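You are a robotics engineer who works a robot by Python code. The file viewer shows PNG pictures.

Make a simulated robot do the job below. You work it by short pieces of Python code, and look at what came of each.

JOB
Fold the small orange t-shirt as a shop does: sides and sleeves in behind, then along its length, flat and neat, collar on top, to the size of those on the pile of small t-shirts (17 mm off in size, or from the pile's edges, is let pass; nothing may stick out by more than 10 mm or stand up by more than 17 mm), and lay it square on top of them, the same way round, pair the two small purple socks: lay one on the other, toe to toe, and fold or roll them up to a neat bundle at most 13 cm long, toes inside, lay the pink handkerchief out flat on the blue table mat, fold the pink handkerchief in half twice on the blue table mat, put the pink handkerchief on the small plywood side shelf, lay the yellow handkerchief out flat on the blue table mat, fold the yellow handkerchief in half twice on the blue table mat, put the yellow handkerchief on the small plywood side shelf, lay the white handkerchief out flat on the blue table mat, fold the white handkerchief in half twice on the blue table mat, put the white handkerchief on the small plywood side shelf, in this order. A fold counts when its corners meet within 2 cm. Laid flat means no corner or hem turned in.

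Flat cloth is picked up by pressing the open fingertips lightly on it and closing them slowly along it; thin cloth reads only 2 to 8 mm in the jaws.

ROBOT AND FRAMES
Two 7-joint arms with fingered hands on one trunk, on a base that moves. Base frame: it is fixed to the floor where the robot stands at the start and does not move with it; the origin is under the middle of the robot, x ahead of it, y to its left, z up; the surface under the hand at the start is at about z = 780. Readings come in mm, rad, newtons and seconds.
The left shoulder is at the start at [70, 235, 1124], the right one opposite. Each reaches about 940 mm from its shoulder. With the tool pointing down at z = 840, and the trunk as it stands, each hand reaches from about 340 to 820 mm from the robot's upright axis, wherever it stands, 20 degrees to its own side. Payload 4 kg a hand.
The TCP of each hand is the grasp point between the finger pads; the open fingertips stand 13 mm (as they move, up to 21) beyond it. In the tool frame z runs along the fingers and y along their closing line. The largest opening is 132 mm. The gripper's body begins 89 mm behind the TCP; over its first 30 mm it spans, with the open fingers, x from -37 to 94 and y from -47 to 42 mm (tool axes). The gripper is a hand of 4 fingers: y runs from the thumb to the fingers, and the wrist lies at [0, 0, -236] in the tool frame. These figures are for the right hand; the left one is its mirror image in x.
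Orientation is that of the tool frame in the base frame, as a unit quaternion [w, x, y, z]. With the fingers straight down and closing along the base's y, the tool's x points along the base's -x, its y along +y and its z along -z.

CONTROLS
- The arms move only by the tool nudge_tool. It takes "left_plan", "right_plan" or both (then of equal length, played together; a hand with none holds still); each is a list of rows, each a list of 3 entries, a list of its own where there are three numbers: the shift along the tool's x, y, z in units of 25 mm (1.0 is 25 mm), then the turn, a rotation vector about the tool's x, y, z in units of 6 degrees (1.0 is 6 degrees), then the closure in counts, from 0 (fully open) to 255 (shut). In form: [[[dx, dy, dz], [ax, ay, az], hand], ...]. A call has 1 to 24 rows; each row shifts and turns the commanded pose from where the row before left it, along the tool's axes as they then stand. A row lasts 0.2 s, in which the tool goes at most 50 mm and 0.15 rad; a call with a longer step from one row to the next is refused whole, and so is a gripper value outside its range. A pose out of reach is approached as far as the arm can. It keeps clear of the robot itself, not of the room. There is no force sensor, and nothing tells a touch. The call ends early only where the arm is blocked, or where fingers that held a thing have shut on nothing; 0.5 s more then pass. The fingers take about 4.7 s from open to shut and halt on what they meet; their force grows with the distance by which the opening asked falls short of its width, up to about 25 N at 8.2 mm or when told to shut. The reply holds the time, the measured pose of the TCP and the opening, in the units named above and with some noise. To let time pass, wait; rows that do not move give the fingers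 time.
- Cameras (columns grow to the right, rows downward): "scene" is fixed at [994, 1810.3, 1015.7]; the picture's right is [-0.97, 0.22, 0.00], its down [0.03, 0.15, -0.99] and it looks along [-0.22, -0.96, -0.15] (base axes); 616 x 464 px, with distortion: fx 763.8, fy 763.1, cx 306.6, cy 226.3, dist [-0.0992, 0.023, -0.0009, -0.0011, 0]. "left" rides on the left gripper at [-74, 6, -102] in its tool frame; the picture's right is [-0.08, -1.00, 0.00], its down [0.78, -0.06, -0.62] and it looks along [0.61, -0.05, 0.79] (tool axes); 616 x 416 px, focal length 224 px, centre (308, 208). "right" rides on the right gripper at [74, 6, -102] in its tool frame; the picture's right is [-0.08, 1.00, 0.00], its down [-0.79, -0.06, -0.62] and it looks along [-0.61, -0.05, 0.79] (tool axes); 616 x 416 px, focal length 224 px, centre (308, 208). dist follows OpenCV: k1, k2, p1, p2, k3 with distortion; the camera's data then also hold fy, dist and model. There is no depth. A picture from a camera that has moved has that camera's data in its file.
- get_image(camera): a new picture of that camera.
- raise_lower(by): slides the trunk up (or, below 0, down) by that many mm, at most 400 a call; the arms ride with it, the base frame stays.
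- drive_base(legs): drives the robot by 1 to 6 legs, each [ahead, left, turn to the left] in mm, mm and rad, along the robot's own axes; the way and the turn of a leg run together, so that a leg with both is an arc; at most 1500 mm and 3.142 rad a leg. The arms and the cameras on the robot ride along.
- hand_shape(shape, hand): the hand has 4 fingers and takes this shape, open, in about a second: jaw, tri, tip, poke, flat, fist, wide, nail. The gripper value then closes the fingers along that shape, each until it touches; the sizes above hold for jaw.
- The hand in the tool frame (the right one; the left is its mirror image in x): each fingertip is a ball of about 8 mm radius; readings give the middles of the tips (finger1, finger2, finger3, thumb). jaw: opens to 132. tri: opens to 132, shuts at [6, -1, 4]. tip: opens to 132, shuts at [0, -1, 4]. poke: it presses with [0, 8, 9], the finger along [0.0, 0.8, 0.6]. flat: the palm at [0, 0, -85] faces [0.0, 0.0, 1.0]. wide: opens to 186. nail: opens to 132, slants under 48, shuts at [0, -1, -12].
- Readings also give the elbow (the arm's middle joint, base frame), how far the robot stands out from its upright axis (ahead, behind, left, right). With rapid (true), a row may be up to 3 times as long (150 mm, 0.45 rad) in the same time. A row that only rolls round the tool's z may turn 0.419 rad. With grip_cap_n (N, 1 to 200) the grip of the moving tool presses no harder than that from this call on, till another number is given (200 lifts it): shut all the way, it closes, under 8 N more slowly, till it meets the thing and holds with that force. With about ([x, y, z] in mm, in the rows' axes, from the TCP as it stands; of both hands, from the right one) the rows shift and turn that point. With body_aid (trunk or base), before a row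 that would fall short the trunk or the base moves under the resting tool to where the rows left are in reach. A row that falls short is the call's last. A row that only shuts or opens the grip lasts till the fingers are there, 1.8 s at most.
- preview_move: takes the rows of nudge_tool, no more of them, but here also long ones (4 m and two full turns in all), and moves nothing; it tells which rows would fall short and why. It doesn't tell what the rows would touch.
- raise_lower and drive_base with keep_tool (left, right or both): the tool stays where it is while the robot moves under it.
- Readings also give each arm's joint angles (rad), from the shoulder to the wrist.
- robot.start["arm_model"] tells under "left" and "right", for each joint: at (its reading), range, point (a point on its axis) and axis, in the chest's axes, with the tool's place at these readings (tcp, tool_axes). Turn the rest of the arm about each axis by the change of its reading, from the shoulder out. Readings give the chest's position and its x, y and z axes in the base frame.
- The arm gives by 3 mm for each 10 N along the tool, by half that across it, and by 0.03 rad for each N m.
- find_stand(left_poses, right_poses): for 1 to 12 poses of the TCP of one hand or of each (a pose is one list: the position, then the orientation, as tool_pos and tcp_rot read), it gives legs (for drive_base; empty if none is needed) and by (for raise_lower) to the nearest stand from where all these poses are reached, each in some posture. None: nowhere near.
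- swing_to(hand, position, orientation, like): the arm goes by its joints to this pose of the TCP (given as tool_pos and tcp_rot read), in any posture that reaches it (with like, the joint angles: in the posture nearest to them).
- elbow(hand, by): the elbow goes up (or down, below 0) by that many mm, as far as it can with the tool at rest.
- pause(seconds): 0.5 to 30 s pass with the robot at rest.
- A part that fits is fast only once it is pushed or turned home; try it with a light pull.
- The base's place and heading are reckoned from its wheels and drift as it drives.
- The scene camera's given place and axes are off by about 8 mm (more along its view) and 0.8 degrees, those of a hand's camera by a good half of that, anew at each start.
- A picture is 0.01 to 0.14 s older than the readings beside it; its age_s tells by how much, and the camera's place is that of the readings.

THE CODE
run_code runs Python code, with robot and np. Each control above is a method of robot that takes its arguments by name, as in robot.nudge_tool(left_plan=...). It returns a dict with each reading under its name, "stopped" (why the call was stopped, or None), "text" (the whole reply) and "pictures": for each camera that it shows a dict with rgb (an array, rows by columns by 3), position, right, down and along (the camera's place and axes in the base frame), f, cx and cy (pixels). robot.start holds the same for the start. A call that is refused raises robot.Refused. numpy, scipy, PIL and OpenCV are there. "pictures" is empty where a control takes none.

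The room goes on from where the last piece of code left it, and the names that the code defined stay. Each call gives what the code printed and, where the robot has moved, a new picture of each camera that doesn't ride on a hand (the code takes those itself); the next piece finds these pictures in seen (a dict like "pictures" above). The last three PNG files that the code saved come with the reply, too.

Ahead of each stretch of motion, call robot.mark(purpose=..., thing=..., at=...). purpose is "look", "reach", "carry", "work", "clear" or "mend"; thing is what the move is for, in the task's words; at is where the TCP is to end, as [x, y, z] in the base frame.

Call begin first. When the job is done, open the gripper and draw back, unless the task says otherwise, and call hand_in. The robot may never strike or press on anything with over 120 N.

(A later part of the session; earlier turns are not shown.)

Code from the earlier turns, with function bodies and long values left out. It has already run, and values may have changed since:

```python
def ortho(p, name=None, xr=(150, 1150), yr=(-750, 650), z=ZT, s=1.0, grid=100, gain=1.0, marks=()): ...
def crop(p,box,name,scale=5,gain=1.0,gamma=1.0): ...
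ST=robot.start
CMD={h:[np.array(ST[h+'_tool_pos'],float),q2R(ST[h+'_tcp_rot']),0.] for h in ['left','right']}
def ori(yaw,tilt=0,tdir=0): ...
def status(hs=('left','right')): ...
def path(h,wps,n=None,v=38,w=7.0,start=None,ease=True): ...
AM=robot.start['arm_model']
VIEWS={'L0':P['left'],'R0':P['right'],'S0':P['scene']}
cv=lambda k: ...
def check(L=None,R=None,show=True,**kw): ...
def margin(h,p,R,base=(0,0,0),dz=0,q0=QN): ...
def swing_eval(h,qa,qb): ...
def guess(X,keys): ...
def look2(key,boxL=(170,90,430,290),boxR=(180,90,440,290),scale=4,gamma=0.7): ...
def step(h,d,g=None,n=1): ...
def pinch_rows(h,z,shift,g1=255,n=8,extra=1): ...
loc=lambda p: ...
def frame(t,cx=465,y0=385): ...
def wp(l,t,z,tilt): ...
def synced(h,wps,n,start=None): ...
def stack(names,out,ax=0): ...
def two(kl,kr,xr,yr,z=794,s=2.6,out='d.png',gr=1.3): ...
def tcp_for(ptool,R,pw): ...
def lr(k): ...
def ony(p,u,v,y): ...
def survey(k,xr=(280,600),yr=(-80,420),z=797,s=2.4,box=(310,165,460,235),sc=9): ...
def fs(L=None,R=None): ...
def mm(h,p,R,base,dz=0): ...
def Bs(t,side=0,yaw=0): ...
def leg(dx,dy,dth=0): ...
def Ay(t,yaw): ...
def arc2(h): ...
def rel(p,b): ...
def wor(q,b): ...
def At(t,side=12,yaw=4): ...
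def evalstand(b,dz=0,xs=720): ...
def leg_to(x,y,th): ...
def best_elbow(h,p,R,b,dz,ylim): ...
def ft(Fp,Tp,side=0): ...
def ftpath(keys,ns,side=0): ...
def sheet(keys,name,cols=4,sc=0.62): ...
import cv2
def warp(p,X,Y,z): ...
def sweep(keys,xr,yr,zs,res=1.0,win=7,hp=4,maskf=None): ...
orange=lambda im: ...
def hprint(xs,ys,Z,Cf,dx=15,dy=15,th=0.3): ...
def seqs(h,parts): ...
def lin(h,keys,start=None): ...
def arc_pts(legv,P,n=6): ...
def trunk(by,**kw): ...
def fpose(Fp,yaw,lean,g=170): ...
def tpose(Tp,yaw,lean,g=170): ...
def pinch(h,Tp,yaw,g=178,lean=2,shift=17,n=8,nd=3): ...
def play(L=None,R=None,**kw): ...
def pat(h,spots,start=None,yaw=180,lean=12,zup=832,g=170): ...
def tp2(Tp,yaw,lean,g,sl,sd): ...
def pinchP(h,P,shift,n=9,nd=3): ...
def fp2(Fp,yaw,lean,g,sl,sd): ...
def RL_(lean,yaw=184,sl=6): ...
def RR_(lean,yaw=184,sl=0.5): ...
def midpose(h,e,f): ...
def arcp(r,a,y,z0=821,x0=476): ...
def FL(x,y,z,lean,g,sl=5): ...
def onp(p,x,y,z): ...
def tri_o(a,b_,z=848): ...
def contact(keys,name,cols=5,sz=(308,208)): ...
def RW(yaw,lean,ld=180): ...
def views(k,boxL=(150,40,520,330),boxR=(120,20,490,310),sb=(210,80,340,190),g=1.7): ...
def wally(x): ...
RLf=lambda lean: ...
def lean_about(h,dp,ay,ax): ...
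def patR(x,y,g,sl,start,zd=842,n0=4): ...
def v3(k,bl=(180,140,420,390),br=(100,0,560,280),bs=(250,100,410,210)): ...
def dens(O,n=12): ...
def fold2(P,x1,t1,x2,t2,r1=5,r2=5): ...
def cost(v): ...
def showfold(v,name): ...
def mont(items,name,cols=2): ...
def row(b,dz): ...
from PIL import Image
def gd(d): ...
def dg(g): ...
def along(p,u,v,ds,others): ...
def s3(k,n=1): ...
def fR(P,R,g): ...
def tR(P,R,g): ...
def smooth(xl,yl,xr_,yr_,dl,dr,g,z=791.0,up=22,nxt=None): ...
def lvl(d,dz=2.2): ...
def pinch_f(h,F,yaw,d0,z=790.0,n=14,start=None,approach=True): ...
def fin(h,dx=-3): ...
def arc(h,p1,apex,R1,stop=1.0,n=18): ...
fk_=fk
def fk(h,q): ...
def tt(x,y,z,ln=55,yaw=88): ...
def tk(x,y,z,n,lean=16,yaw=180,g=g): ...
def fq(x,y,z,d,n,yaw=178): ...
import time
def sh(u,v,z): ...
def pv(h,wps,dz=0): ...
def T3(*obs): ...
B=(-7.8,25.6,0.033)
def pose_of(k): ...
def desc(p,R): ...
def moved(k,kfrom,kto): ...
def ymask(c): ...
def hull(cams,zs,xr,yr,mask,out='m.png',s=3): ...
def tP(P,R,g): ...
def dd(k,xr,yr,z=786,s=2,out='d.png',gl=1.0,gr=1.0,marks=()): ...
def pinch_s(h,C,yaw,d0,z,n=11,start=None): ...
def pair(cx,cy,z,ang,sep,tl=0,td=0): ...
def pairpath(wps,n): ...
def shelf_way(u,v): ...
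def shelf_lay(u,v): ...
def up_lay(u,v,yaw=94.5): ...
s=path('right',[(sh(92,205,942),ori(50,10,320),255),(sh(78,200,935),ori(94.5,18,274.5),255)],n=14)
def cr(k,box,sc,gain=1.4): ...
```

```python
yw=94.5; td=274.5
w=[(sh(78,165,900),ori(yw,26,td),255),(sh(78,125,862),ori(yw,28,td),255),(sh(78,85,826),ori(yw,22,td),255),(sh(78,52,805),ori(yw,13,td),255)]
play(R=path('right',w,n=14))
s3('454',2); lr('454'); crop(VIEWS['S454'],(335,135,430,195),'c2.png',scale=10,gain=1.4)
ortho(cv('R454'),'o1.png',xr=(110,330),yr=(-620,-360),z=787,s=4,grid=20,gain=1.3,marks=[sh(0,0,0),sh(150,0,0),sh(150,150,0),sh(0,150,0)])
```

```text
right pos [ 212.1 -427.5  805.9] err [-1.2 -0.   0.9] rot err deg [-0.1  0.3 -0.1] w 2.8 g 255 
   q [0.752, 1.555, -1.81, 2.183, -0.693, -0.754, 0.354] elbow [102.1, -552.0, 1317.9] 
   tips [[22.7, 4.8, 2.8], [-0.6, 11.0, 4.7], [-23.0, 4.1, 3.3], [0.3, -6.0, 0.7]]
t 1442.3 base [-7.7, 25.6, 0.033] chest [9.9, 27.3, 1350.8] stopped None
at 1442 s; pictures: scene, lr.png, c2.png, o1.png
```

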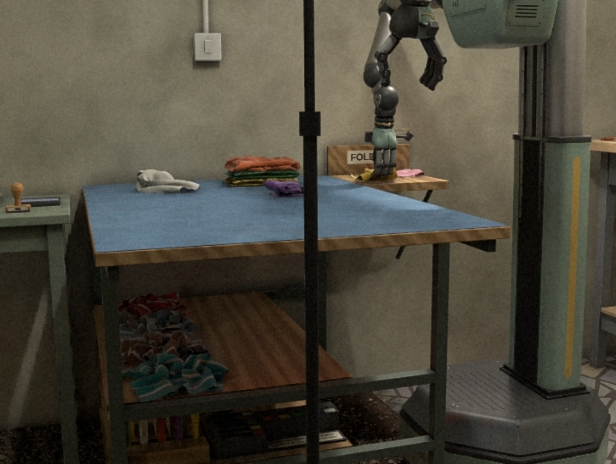

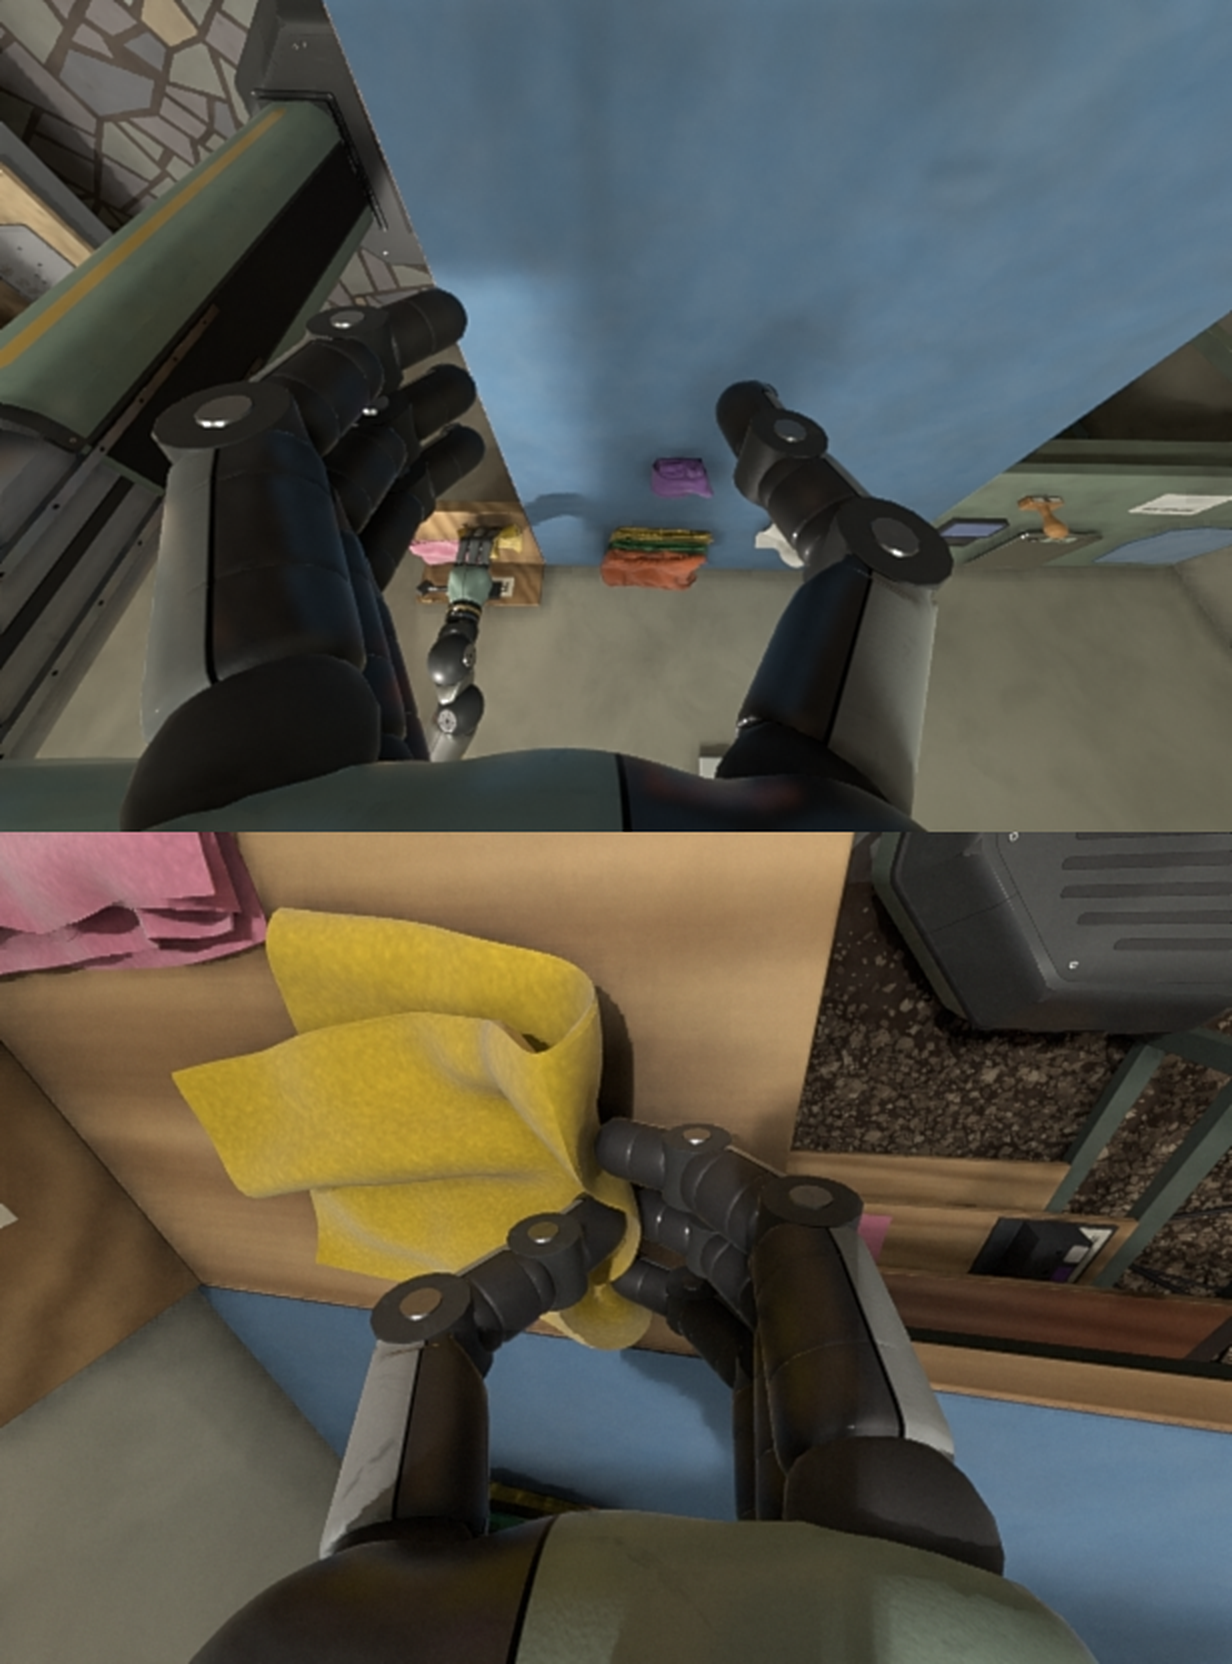

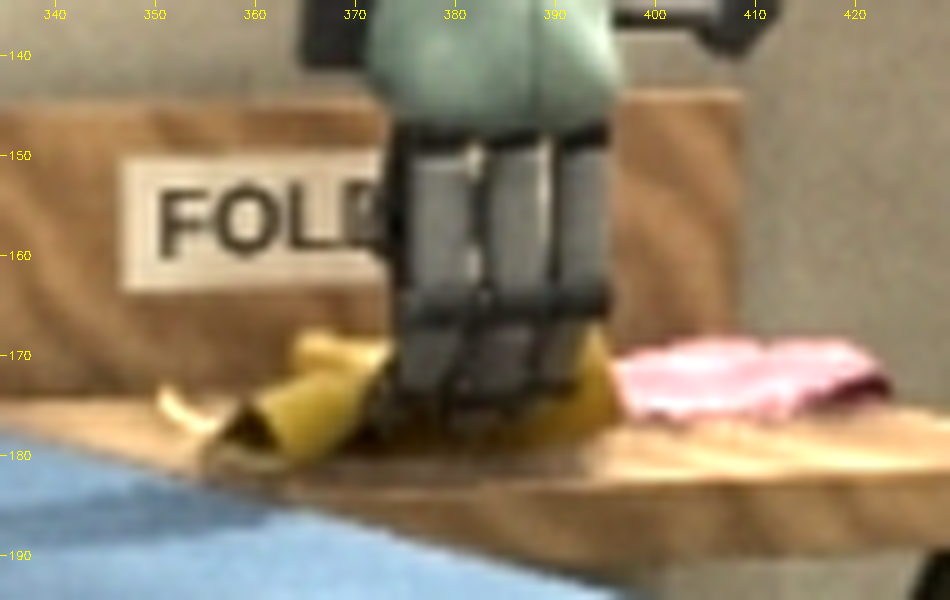

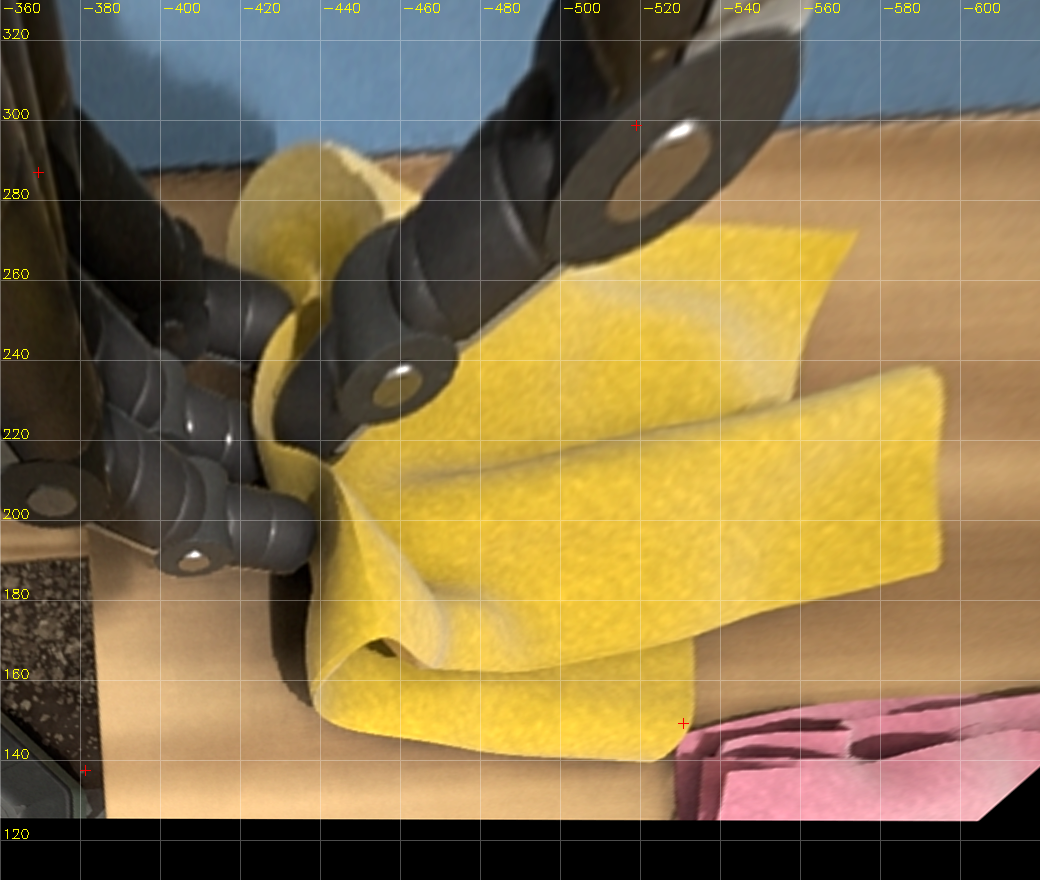

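```python
import inspect, time
status()
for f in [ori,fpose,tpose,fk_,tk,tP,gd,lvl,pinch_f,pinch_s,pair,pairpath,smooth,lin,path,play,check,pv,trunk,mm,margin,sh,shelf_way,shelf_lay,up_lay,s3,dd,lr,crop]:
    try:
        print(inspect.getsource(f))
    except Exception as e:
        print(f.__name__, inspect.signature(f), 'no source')
```

```text
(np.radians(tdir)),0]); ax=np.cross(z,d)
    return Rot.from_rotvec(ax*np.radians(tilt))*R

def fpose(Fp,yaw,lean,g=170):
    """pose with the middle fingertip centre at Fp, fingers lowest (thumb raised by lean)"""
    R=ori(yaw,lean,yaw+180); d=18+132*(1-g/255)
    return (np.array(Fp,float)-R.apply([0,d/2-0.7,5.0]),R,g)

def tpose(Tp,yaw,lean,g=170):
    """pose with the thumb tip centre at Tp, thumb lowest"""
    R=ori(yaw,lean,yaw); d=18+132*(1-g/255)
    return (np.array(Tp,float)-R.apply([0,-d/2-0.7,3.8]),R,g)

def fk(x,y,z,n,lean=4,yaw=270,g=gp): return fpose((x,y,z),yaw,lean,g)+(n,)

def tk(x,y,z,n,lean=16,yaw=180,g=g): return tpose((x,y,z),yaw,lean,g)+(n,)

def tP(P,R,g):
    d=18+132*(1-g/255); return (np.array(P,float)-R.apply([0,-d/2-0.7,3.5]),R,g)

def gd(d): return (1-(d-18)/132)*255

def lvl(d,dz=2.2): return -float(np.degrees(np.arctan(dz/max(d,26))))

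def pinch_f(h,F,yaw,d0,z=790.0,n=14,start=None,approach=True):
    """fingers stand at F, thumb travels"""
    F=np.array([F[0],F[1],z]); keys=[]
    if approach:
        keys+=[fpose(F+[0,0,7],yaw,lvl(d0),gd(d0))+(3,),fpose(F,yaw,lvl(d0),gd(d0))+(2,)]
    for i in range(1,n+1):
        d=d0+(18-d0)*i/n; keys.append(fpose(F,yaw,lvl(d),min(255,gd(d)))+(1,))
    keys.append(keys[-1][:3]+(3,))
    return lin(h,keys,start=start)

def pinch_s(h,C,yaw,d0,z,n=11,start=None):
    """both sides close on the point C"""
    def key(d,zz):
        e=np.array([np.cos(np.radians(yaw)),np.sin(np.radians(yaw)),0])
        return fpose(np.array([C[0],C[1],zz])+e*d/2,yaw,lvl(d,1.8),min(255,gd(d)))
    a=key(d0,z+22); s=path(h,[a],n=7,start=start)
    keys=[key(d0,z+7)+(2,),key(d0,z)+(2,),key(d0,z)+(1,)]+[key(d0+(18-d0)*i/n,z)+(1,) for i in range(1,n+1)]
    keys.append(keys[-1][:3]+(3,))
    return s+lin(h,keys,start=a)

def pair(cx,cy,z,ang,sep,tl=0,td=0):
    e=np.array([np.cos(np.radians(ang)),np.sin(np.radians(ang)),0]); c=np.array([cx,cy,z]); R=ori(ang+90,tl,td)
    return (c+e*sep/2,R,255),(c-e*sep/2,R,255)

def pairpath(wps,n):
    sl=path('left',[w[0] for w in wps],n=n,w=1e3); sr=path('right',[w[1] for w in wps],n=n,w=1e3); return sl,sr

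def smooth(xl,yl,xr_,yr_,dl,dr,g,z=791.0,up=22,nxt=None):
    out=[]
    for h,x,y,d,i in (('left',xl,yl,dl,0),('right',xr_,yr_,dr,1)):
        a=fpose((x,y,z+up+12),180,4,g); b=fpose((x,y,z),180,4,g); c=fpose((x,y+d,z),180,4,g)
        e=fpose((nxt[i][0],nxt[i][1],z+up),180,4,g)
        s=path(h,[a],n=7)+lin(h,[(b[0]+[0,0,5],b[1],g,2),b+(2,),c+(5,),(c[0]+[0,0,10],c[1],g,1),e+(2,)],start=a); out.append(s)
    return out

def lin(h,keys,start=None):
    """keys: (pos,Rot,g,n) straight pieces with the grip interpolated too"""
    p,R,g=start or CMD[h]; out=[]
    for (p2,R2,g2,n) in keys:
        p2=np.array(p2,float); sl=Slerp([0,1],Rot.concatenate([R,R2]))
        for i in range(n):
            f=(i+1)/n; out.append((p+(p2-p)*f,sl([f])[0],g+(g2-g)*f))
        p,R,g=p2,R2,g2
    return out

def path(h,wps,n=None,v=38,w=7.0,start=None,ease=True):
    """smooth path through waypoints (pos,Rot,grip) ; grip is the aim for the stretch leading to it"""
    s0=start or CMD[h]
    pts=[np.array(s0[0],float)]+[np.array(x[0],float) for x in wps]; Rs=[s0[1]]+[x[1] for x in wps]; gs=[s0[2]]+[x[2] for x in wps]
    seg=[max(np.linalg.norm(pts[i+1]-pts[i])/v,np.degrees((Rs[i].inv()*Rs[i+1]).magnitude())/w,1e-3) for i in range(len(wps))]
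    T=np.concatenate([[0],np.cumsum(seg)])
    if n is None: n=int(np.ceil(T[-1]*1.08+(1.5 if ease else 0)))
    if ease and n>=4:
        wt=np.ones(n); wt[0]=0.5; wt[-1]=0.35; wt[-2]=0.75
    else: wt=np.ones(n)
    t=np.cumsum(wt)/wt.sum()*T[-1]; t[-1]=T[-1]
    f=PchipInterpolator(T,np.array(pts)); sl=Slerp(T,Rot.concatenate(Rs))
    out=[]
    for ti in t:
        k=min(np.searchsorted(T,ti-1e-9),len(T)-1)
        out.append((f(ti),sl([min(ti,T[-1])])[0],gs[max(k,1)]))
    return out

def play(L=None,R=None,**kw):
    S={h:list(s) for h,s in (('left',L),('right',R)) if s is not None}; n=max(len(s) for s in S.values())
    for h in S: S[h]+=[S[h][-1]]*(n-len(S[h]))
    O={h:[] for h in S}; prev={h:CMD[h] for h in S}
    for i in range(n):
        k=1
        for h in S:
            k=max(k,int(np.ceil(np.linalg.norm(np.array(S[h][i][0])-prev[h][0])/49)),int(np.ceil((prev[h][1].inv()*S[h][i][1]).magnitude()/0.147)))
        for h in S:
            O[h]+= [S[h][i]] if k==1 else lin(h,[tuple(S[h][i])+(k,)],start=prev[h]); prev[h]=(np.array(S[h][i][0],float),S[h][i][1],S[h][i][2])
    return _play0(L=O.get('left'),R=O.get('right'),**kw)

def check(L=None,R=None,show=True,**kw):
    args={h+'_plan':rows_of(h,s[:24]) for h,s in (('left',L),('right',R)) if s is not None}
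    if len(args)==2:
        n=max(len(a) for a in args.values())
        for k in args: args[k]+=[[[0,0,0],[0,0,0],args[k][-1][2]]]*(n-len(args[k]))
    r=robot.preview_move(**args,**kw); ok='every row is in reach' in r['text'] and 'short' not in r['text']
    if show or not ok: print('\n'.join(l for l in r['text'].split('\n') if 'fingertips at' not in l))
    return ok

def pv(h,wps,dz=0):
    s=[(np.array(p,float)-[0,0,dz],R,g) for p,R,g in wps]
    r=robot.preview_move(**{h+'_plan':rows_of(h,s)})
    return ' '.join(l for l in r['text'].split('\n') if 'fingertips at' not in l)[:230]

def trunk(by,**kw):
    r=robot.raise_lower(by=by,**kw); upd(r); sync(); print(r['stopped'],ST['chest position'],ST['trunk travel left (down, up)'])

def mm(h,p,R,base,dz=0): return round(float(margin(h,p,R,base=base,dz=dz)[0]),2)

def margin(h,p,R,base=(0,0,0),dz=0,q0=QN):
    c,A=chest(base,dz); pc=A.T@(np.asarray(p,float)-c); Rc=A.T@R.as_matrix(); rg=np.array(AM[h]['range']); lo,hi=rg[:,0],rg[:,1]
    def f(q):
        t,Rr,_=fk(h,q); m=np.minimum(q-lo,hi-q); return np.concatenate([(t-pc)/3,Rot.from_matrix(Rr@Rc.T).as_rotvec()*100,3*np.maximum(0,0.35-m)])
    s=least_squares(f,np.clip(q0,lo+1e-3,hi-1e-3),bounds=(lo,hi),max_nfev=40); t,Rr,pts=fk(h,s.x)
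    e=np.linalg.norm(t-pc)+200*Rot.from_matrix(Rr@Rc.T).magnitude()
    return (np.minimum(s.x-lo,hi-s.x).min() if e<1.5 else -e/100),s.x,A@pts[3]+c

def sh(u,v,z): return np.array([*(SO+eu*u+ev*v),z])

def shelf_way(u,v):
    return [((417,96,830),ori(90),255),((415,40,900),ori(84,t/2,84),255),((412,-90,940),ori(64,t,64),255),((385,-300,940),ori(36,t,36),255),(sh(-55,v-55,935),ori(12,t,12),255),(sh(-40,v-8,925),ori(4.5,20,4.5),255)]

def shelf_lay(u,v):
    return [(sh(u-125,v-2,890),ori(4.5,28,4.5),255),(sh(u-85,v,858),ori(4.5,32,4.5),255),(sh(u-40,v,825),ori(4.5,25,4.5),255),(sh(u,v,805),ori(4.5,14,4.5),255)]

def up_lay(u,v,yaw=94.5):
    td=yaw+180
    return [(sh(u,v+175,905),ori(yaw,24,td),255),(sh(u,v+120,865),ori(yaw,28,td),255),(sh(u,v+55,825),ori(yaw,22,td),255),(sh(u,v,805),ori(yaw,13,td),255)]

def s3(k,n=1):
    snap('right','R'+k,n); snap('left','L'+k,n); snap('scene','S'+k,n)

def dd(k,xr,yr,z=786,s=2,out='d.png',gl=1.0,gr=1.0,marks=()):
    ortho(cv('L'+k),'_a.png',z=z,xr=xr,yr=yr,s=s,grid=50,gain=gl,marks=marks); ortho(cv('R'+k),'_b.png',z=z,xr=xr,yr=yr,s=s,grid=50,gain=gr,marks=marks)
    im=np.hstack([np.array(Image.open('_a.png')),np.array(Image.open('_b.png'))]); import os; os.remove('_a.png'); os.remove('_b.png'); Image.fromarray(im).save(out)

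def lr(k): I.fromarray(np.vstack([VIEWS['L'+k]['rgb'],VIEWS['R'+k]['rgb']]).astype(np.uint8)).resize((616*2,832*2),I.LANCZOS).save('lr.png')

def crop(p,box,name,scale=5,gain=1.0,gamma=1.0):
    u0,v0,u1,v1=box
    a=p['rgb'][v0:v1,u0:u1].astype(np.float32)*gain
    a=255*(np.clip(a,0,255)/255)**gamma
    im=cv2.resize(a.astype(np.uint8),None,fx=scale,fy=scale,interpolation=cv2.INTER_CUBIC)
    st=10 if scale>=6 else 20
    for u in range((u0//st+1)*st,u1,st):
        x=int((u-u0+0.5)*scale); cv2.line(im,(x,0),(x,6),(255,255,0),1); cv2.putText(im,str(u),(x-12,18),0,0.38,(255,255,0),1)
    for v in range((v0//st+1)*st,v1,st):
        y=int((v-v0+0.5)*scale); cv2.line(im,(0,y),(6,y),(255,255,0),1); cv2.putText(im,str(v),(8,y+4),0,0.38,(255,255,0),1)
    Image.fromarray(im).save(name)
at 1442 s; pictures: none, as the robot has not moved
```

```python
status()
s3('455',2)
lr('455')
Image.fromarray(VIEWS['S455']['rgb'].astype(np.uint8)).resize((1232,928),Image.LANCZOS).save('s.png')
```

```text
left pos [ 426.2  368.7 1068.7] err [-0.1  0.2  0.2] rot err deg [ 0.1  0.1 -0.1] w 71.0 g 115.90909090909092 
   q [2.119, 1.281, -2.133, 2.066, -1.269, 0.316, -0.819] elbow [159.0, 594.0, 1400.0] 
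   tips [[-22.7, 44.6, 4.8], [1.1, 44.0, 4.7], [23.4, 42.8, 5.0], [0.1, -45.0, 4.1]]
right pos [ 212.1 -427.5  805.9] err [-1.2 -0.   0.9] rot err deg [-0.1  0.3 -0.1] w 2.8 g 255 
   q [0.752, 1.555, -1.81, 2.183, -0.693, -0.754, 0.354] elbow [102.1, -552.0, 1317.9] 
   tips [[22.7, 4.8, 2.8], [-0.6, 11.0, 4.7], [-23.0, 4.1, 3.3], [0.3, -6.0, 0.7]]
t 1442.3 base [-7.7, 25.6, 0.033] chest [9.9, 27.3, 1350.8] stopped None
at 1442 s; pictures: lr.png, s.png
```

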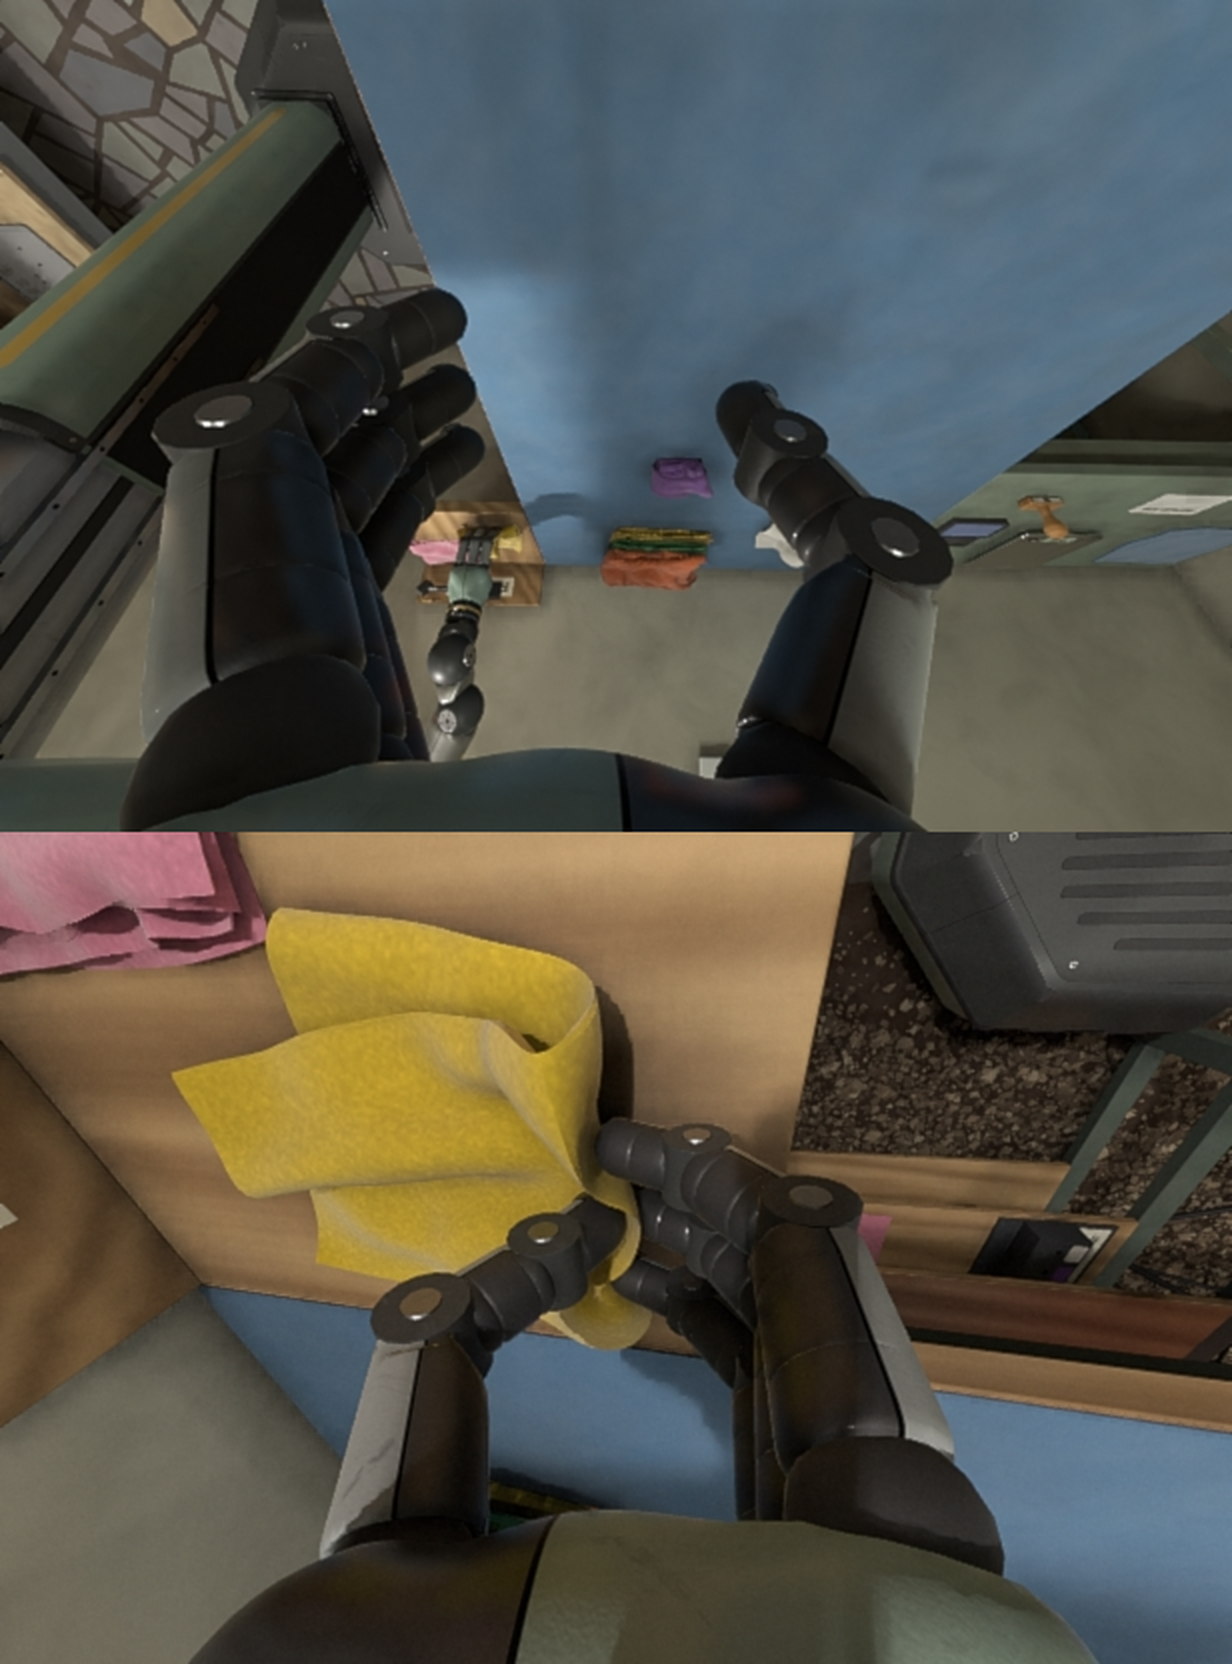

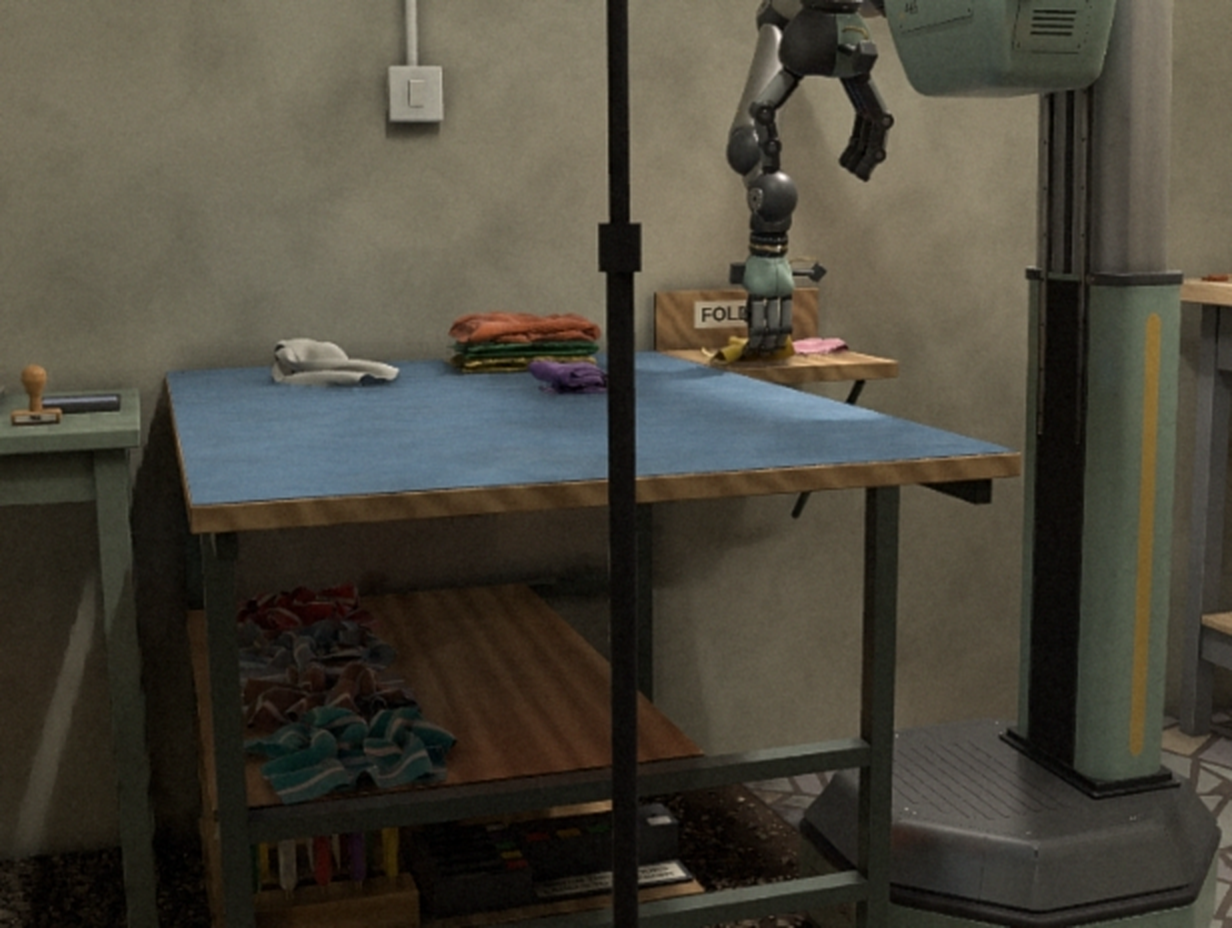

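```python
ks=[k for k in VIEWS if k[0]=='R' and k[1:].isdigit() and 425<=int(k[1:])<=455]
for k in ks:
    c=VIEWS[k]; print(k,np.round(c['position']).tolist(), 'L' , np.round(VIEWS['L'+k[1:]]['position']).tolist() if 'L'+k[1:] in VIEWS else None)
def sheet(keys,name,cols=3,box=None,s=1):
    ims=[]
    for k in keys:
        a=VIEWS[k]['rgb'].astype(np.uint8)
        if box: a=a[box[1]:box[3],box[0]:box[2]]
        a=cv2.resize(a,None,fx=s,fy=s,interpolation=cv2.INTER_CUBIC).copy(); cv2.putText(a,k,(5,18),0,0.6,(255,0,0),2); ims.append(a)
    while len(ims)%cols: ims.append(np.zeros_like(ims[0]))
    Image.fromarray(np.vstack([np.hstack(ims[i:i+cols]) for i in range(0,len(ims),cols)])).save(name)
sheet([k for k in ks if 443<=int(k[1:])<=454],'a.png')
```

```text
R425 [588.0, -73.0, 1286.0] L [554.0, 388.0, 946.0]
R426 [527.0, -18.0, 1286.0] L [554.0, 388.0, 946.0]
R427 [490.0, -22.0, 1154.0] L [554.0, 388.0, 946.0]
R428 [578.0, -110.0, 1165.0] L [554.0, 387.0, 946.0]
R429 [646.0, -78.0, 1166.0] L [602.0, 278.0, 921.0]
R430 [646.0, -79.0, 1166.0] L [562.0, 160.0, 920.0]
R431 [646.0, -79.0, 1166.0] L [565.0, 153.0, 922.0]
R432 [663.0, -132.0, 1104.0] L [619.0, 304.0, 1165.0]
R433 [587.0, -134.0, 1072.0] L [626.0, 304.0, 1132.0]
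R434 [378.0, -98.0, 899.0] L [372.0, 285.0, 902.0]
R435 [449.0, -99.0, 1007.0] L [448.0, 280.0, 1006.0]
R436 [332.0, -117.0, 904.0] L [448.0, 280.0, 1005.0]
R437 [412.0, -118.0, 1016.0] L [470.0, 275.0, 1015.0]
R438 [444.0, -100.0, 898.0] L [481.0, 259.0, 898.0]
R439 [500.0, -113.0, 1041.0] L [507.0, 248.0, 1041.0]
R440 [371.0, -113.0, 904.0] L [372.0, 249.0, 904.0]
R441 [423.0, -130.0, 1006.0] L [424.0, 264.0, 1006.0]
R442 [423.0, -130.0, 1006.0] L [471.0, 246.0, 903.0]
R443 [474.0, -109.0, 902.0] L [393.0, 242.0, 1006.0]
R444 [343.0, -50.0, 940.0] L [420.0, 468.0, 1006.0]
R445 [344.0, -34.0, 897.0] L [420.0, 468.0, 1006.0]
R446 [342.0, 163.0, 920.0] L [420.0, 469.0, 1006.0]
R447 [342.0, 186.0, 906.0] L [420.0, 469.0, 1006.0]
R448 [342.0, 183.0, 950.0] L [420.0, 469.0, 1006.0]
R449 [341.0, 89.0, 956.0] L [420.0, 469.0, 1006.0]
R450 [342.0, 106.0, 898.0] L [419.0, 469.0, 1006.0]
R451 [306.0, -508.0, 1021.0] L [420.0, 467.0, 1006.0]
R452 [167.0, -526.0, 904.0] L [420.0, 467.0, 1006.0]
R453 [148.0, -544.0, 1031.0] L [420.0, 468.0, 1146.0]
R454 [136.0, -404.0, 904.0] L [420.0, 468.0, 1146.0]
R455 [136.0, -404.0, 904.0] L [420.0, 468.0, 1146.0]
at 1442 s; pictures: a.png
```

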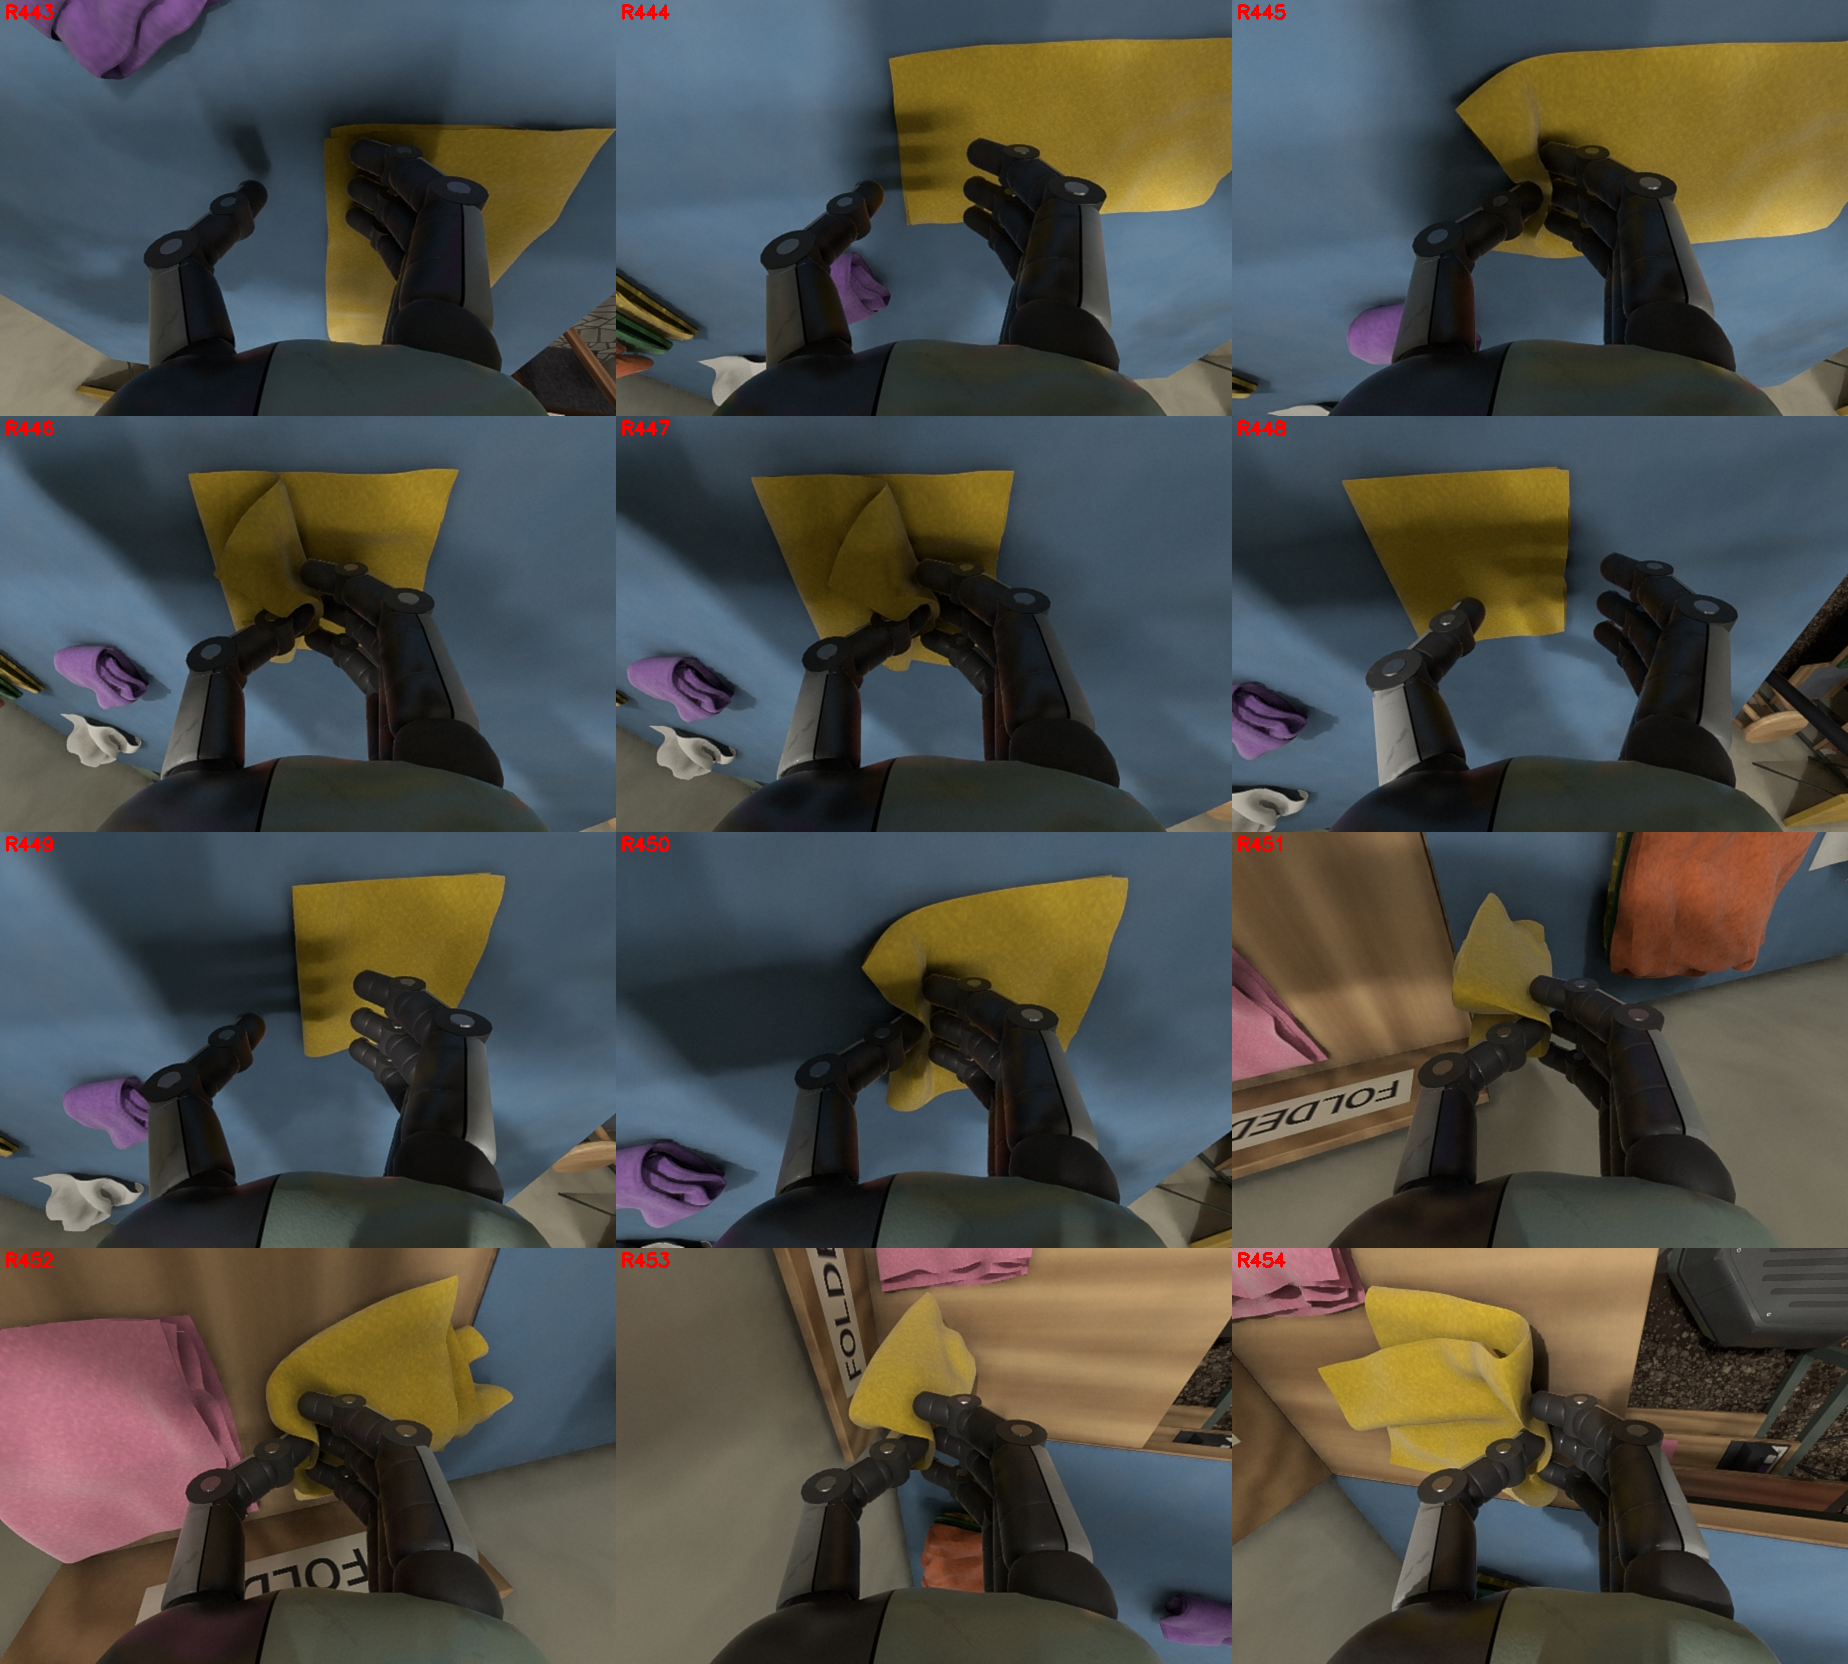

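```python
print(B, ST['trunk travel left (down, up)'])
tests={'mat y-30 90':((415,-30,795),ori(90)),'mat130 90':((415,130,800),ori(90,13,270)),'mat190 90':((415,190,800),ori(90,10,270)),'mat240 90':((415,240,800),ori(90,0,270)),
'mat150 270':((415,150,795),ori(270)),'mat0 270':((415,0,795),ori(270)),'mat100 180':((415,100,795),ori(180)),
'C start 274':(sh(78,265,905),ori(274.5,25,274.5)),'C end 274':(sh(78,190,803),ori(274.5,12,274.5)),'CD end 274':(sh(78,120,803),ori(274.5,12,274.5)),'D end 274':(sh(78,55,803),ori(274.5,12,274.5)),
'B start 4':(sh(130,76,900),ori(4.5,28,4.5)),'B end 4':(sh(245,76,803),ori(4.5,12,4.5)),'mid end 4':(sh(180,76,803),ori(4.5,12,4.5)),
'B start184':(sh(270,76,900),ori(184.5,25,184.5)),'B end 184':(sh(190,76,803),ori(184.5,12,184.5)),'D end 184':(sh(60,76,803),ori(184.5,12,184.5)),
'C start 94':(sh(78,120,900),ori(94.5,25,94.5)),'C end 94':(sh(78,235,803),ori(94.5,10,94.5))}
for k,(p,R) in tests.items():
    print('%-14s'%k,[(mm('right',p,R,B,dz),np.round(margin('right',p,R,base=B,dz=dz)[2][1])) for dz in (0,70,140)])
```

```text
(-7.8, 25.6, 0.033) [-829.0, 111.0]
mat y-30 90    [(0.35, np.float64(-284.0)), (0.45, np.float64(-274.0)), (0.54, np.float64(-244.0))]
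mat130 90      [(0.0, np.float64(-41.0)), (0.11, np.float64(-79.0)), (0.08, np.float64(-70.0))]
mat190 90      [(-0.15, np.float64(-37.0)), (0.02, np.float64(-54.0)), (-0.22, np.float64(-46.0))]
mat240 90      [(0.0, np.float64(-51.0)), (-0.04, np.float64(-47.0)), (-0.29, np.float64(-46.0))]
mat150 270     [(0.21, np.float64(-107.0)), (0.22, np.float64(-106.0)), (0.13, np.float64(-80.0))]
mat0 270       [(0.35, np.float64(-223.0)), (0.35, np.float64(-215.0)), (0.35, np.float64(-198.0))]
mat100 180     [(0.35, np.float64(-152.0)), (0.35, np.float64(-151.0)), (0.27, np.float64(-125.0))]
C start 274    [(0.28, np.float64(-497.0)), (0.21, np.float64(-530.0)), (-0.16, np.float64(-553.0))]
C end 274      [(0.15, np.float64(-540.0)), (-0.07, np.float64(-551.0)), (0.05, np.float64(-531.0))]
CD end 274     [(0.08, np.float64(-558.0)), (0.04, np.float64(-550.0)), (0.12, np.float64(-525.0))]
D end 274      [(0.21, np.float64(-556.0)), (0.19, np.float64(-541.0)), (0.23, np.float64(-513.0))]
B start 4      [(0.23, np.float64(-536.0)), (0.35, np.float64(-558.0)), (0.35, np.float64(-555.0))]
B end 4        [(0.35, np.float64(-559.0)), (0.35, np.float64(-554.0)), (0.35, np.float64(-534.0))]
mid end 4      [(0.35, np.float64(-556.0)), (0.35, np.float64(-557.0)), (0.36, np.float64(-538.0))]
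B start184     [(0.24, np.float64(-545.0)), (0.35, np.float64(-557.0)), (0.37, np.float64(-556.0))]
B end 184      [(0.35, np.float64(-558.0)), (0.5, np.float64(-555.0)), (0.6, np.float64(-537.0))]
D end 184      [(0.35, np.float64(-553.0)), (0.51, np.float64(-539.0)), (0.43, np.float64(-512.0))]
C start 94     [(0.35, np.float64(-550.0)), (0.35, np.float64(-558.0)), (0.35, np.float64(-555.0))]
C end 94       [(0.35, np.float64(-559.0)), (0.35, np.float64(-551.0)), (0.35, np.float64(-525.0))]
at 1442 s; pictures: none, as the robot has not moved
```

```python
for k,(p,R) in tests.items():
    print('%-14s'%k,[(mm('right',p,R,B,dz),int(margin('right',p,R,base=B,dz=dz)[2][1])) for dz in (-140,-70,0)])
for k,(p,R) in {'L 415,190 180':((415,190,795),ori(180)),'L 415,60 270':((415,60,795),ori(270)),'L 415,260 270':((415,260,795),ori(270)),'L 350,0 180':((350,0,795),ori(180))}.items():
    print('%-14s'%k,[mm('left',p,R,B,dz) for dz in (-140,-70,0)])
print(AM['right']['range'])
```

```text
mat y-30 90    [(0.35, -282), (0.35, -281), (0.35, -284)]
mat130 90      [(0.03, -48), (0.01, -43), (0.0, -40)]
mat190 90      [(-0.08, -36), (-0.11, -36), (-0.15, -37)]
mat240 90      [(0.0, -36), (-0.03, -36), (0.0, -50)]
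mat150 270     [(0.23, -110), (0.22, -107), (0.21, -106)]
mat0 270       [(0.35, -252), (0.36, -228), (0.35, -223)]
mat100 180     [(0.35, -154), (0.35, -152), (0.35, -152)]
C start 274    [(0.11, -468), (0.22, -478), (0.28, -497)]
C end 274      [(0.2, -490), (0.12, -535), (0.15, -539)]
CD end 274     [(0.15, -543), (0.18, -548), (0.08, -557)]
D end 274      [(0.0, -554), (0.17, -558), (0.21, -556)]
B start 4      [(0.0, -482), (0.09, -511), (0.23, -536)]
B end 4        [(0.14, -515), (0.26, -533), (0.35, -558)]
mid end 4      [(0.09, -507), (0.23, -522), (0.35, -556)]
B start184     [(-0.05, -491), (0.09, -523), (0.24, -544)]
B end 184      [(0.12, -528), (0.27, -536), (0.35, -558)]
D end 184      [(0.28, -551), (0.34, -558), (0.35, -552)]
C start 94     [(0.35, -527), (0.35, -543), (0.35, -549)]
C end 94       [(0.35, -549), (0.35, -551), (0.35, -558)]
L 415,190 180  [0.35, 0.43, 0.35]
L 415,60 270   [0.35, 0.35, 0.35]
L 415,260 270  [0.35, 0.39, 0.43]
L 350,0 180    [0.35, 0.35, 0.4]
[[-1.15192, 2.96706], [-0.40143, 2.56563], [-2.56563, 2.56563], [0.03491, 2.51327], [-1.46608, 1.46608], [-2.00713, 2.00713], [-3.00197, 3.00197]]
at 1442 s; pictures: none, as the robot has not moved
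```

```python
wps=[((218,-418,860),ori(94,12,274),255),((262,-375,950),ori(93,12,273),255),((340,-275,972),ori(91,14,271),255),((402,-150,962),ori(90,20,270),255),((412,-75,908),ori(90,24,270),255),((412,-12,858),ori(90,24,270),255),((412,35,822),ori(90,18,270),255),((412,68,805),ori(90,11,270),255)]
sr=path('right',wps,n=24); print(pv('right',wps))
robot.mark(purpose='mend',thing='yellow handkerchief',at=[412,68,805])
play(R=sr); s3('456',2); lr('456')
```

```text
every row is in reach
right pos [410.9  67.8 804.4] err [-1.1 -0.2 -0.6] rot err deg [-0.1  0.2 -0. ] w 2.8 g 255 
   q [1.382, -0.168, -2.147, 1.388, -1.197, -0.087, 1.635] elbow [396.9, -111.0, 1270.1] 
   tips [[22.7, 4.8, 2.8], [-0.6, 11.0, 4.7], [-23.0, 4.1, 3.3], [0.3, -6.0, 0.7]]
t 1449.3 base [-7.8, 25.6, 0.033] chest [11.4, 30.4, 1351.2] stopped None
at 1449 s; pictures: scene, lr.png
```

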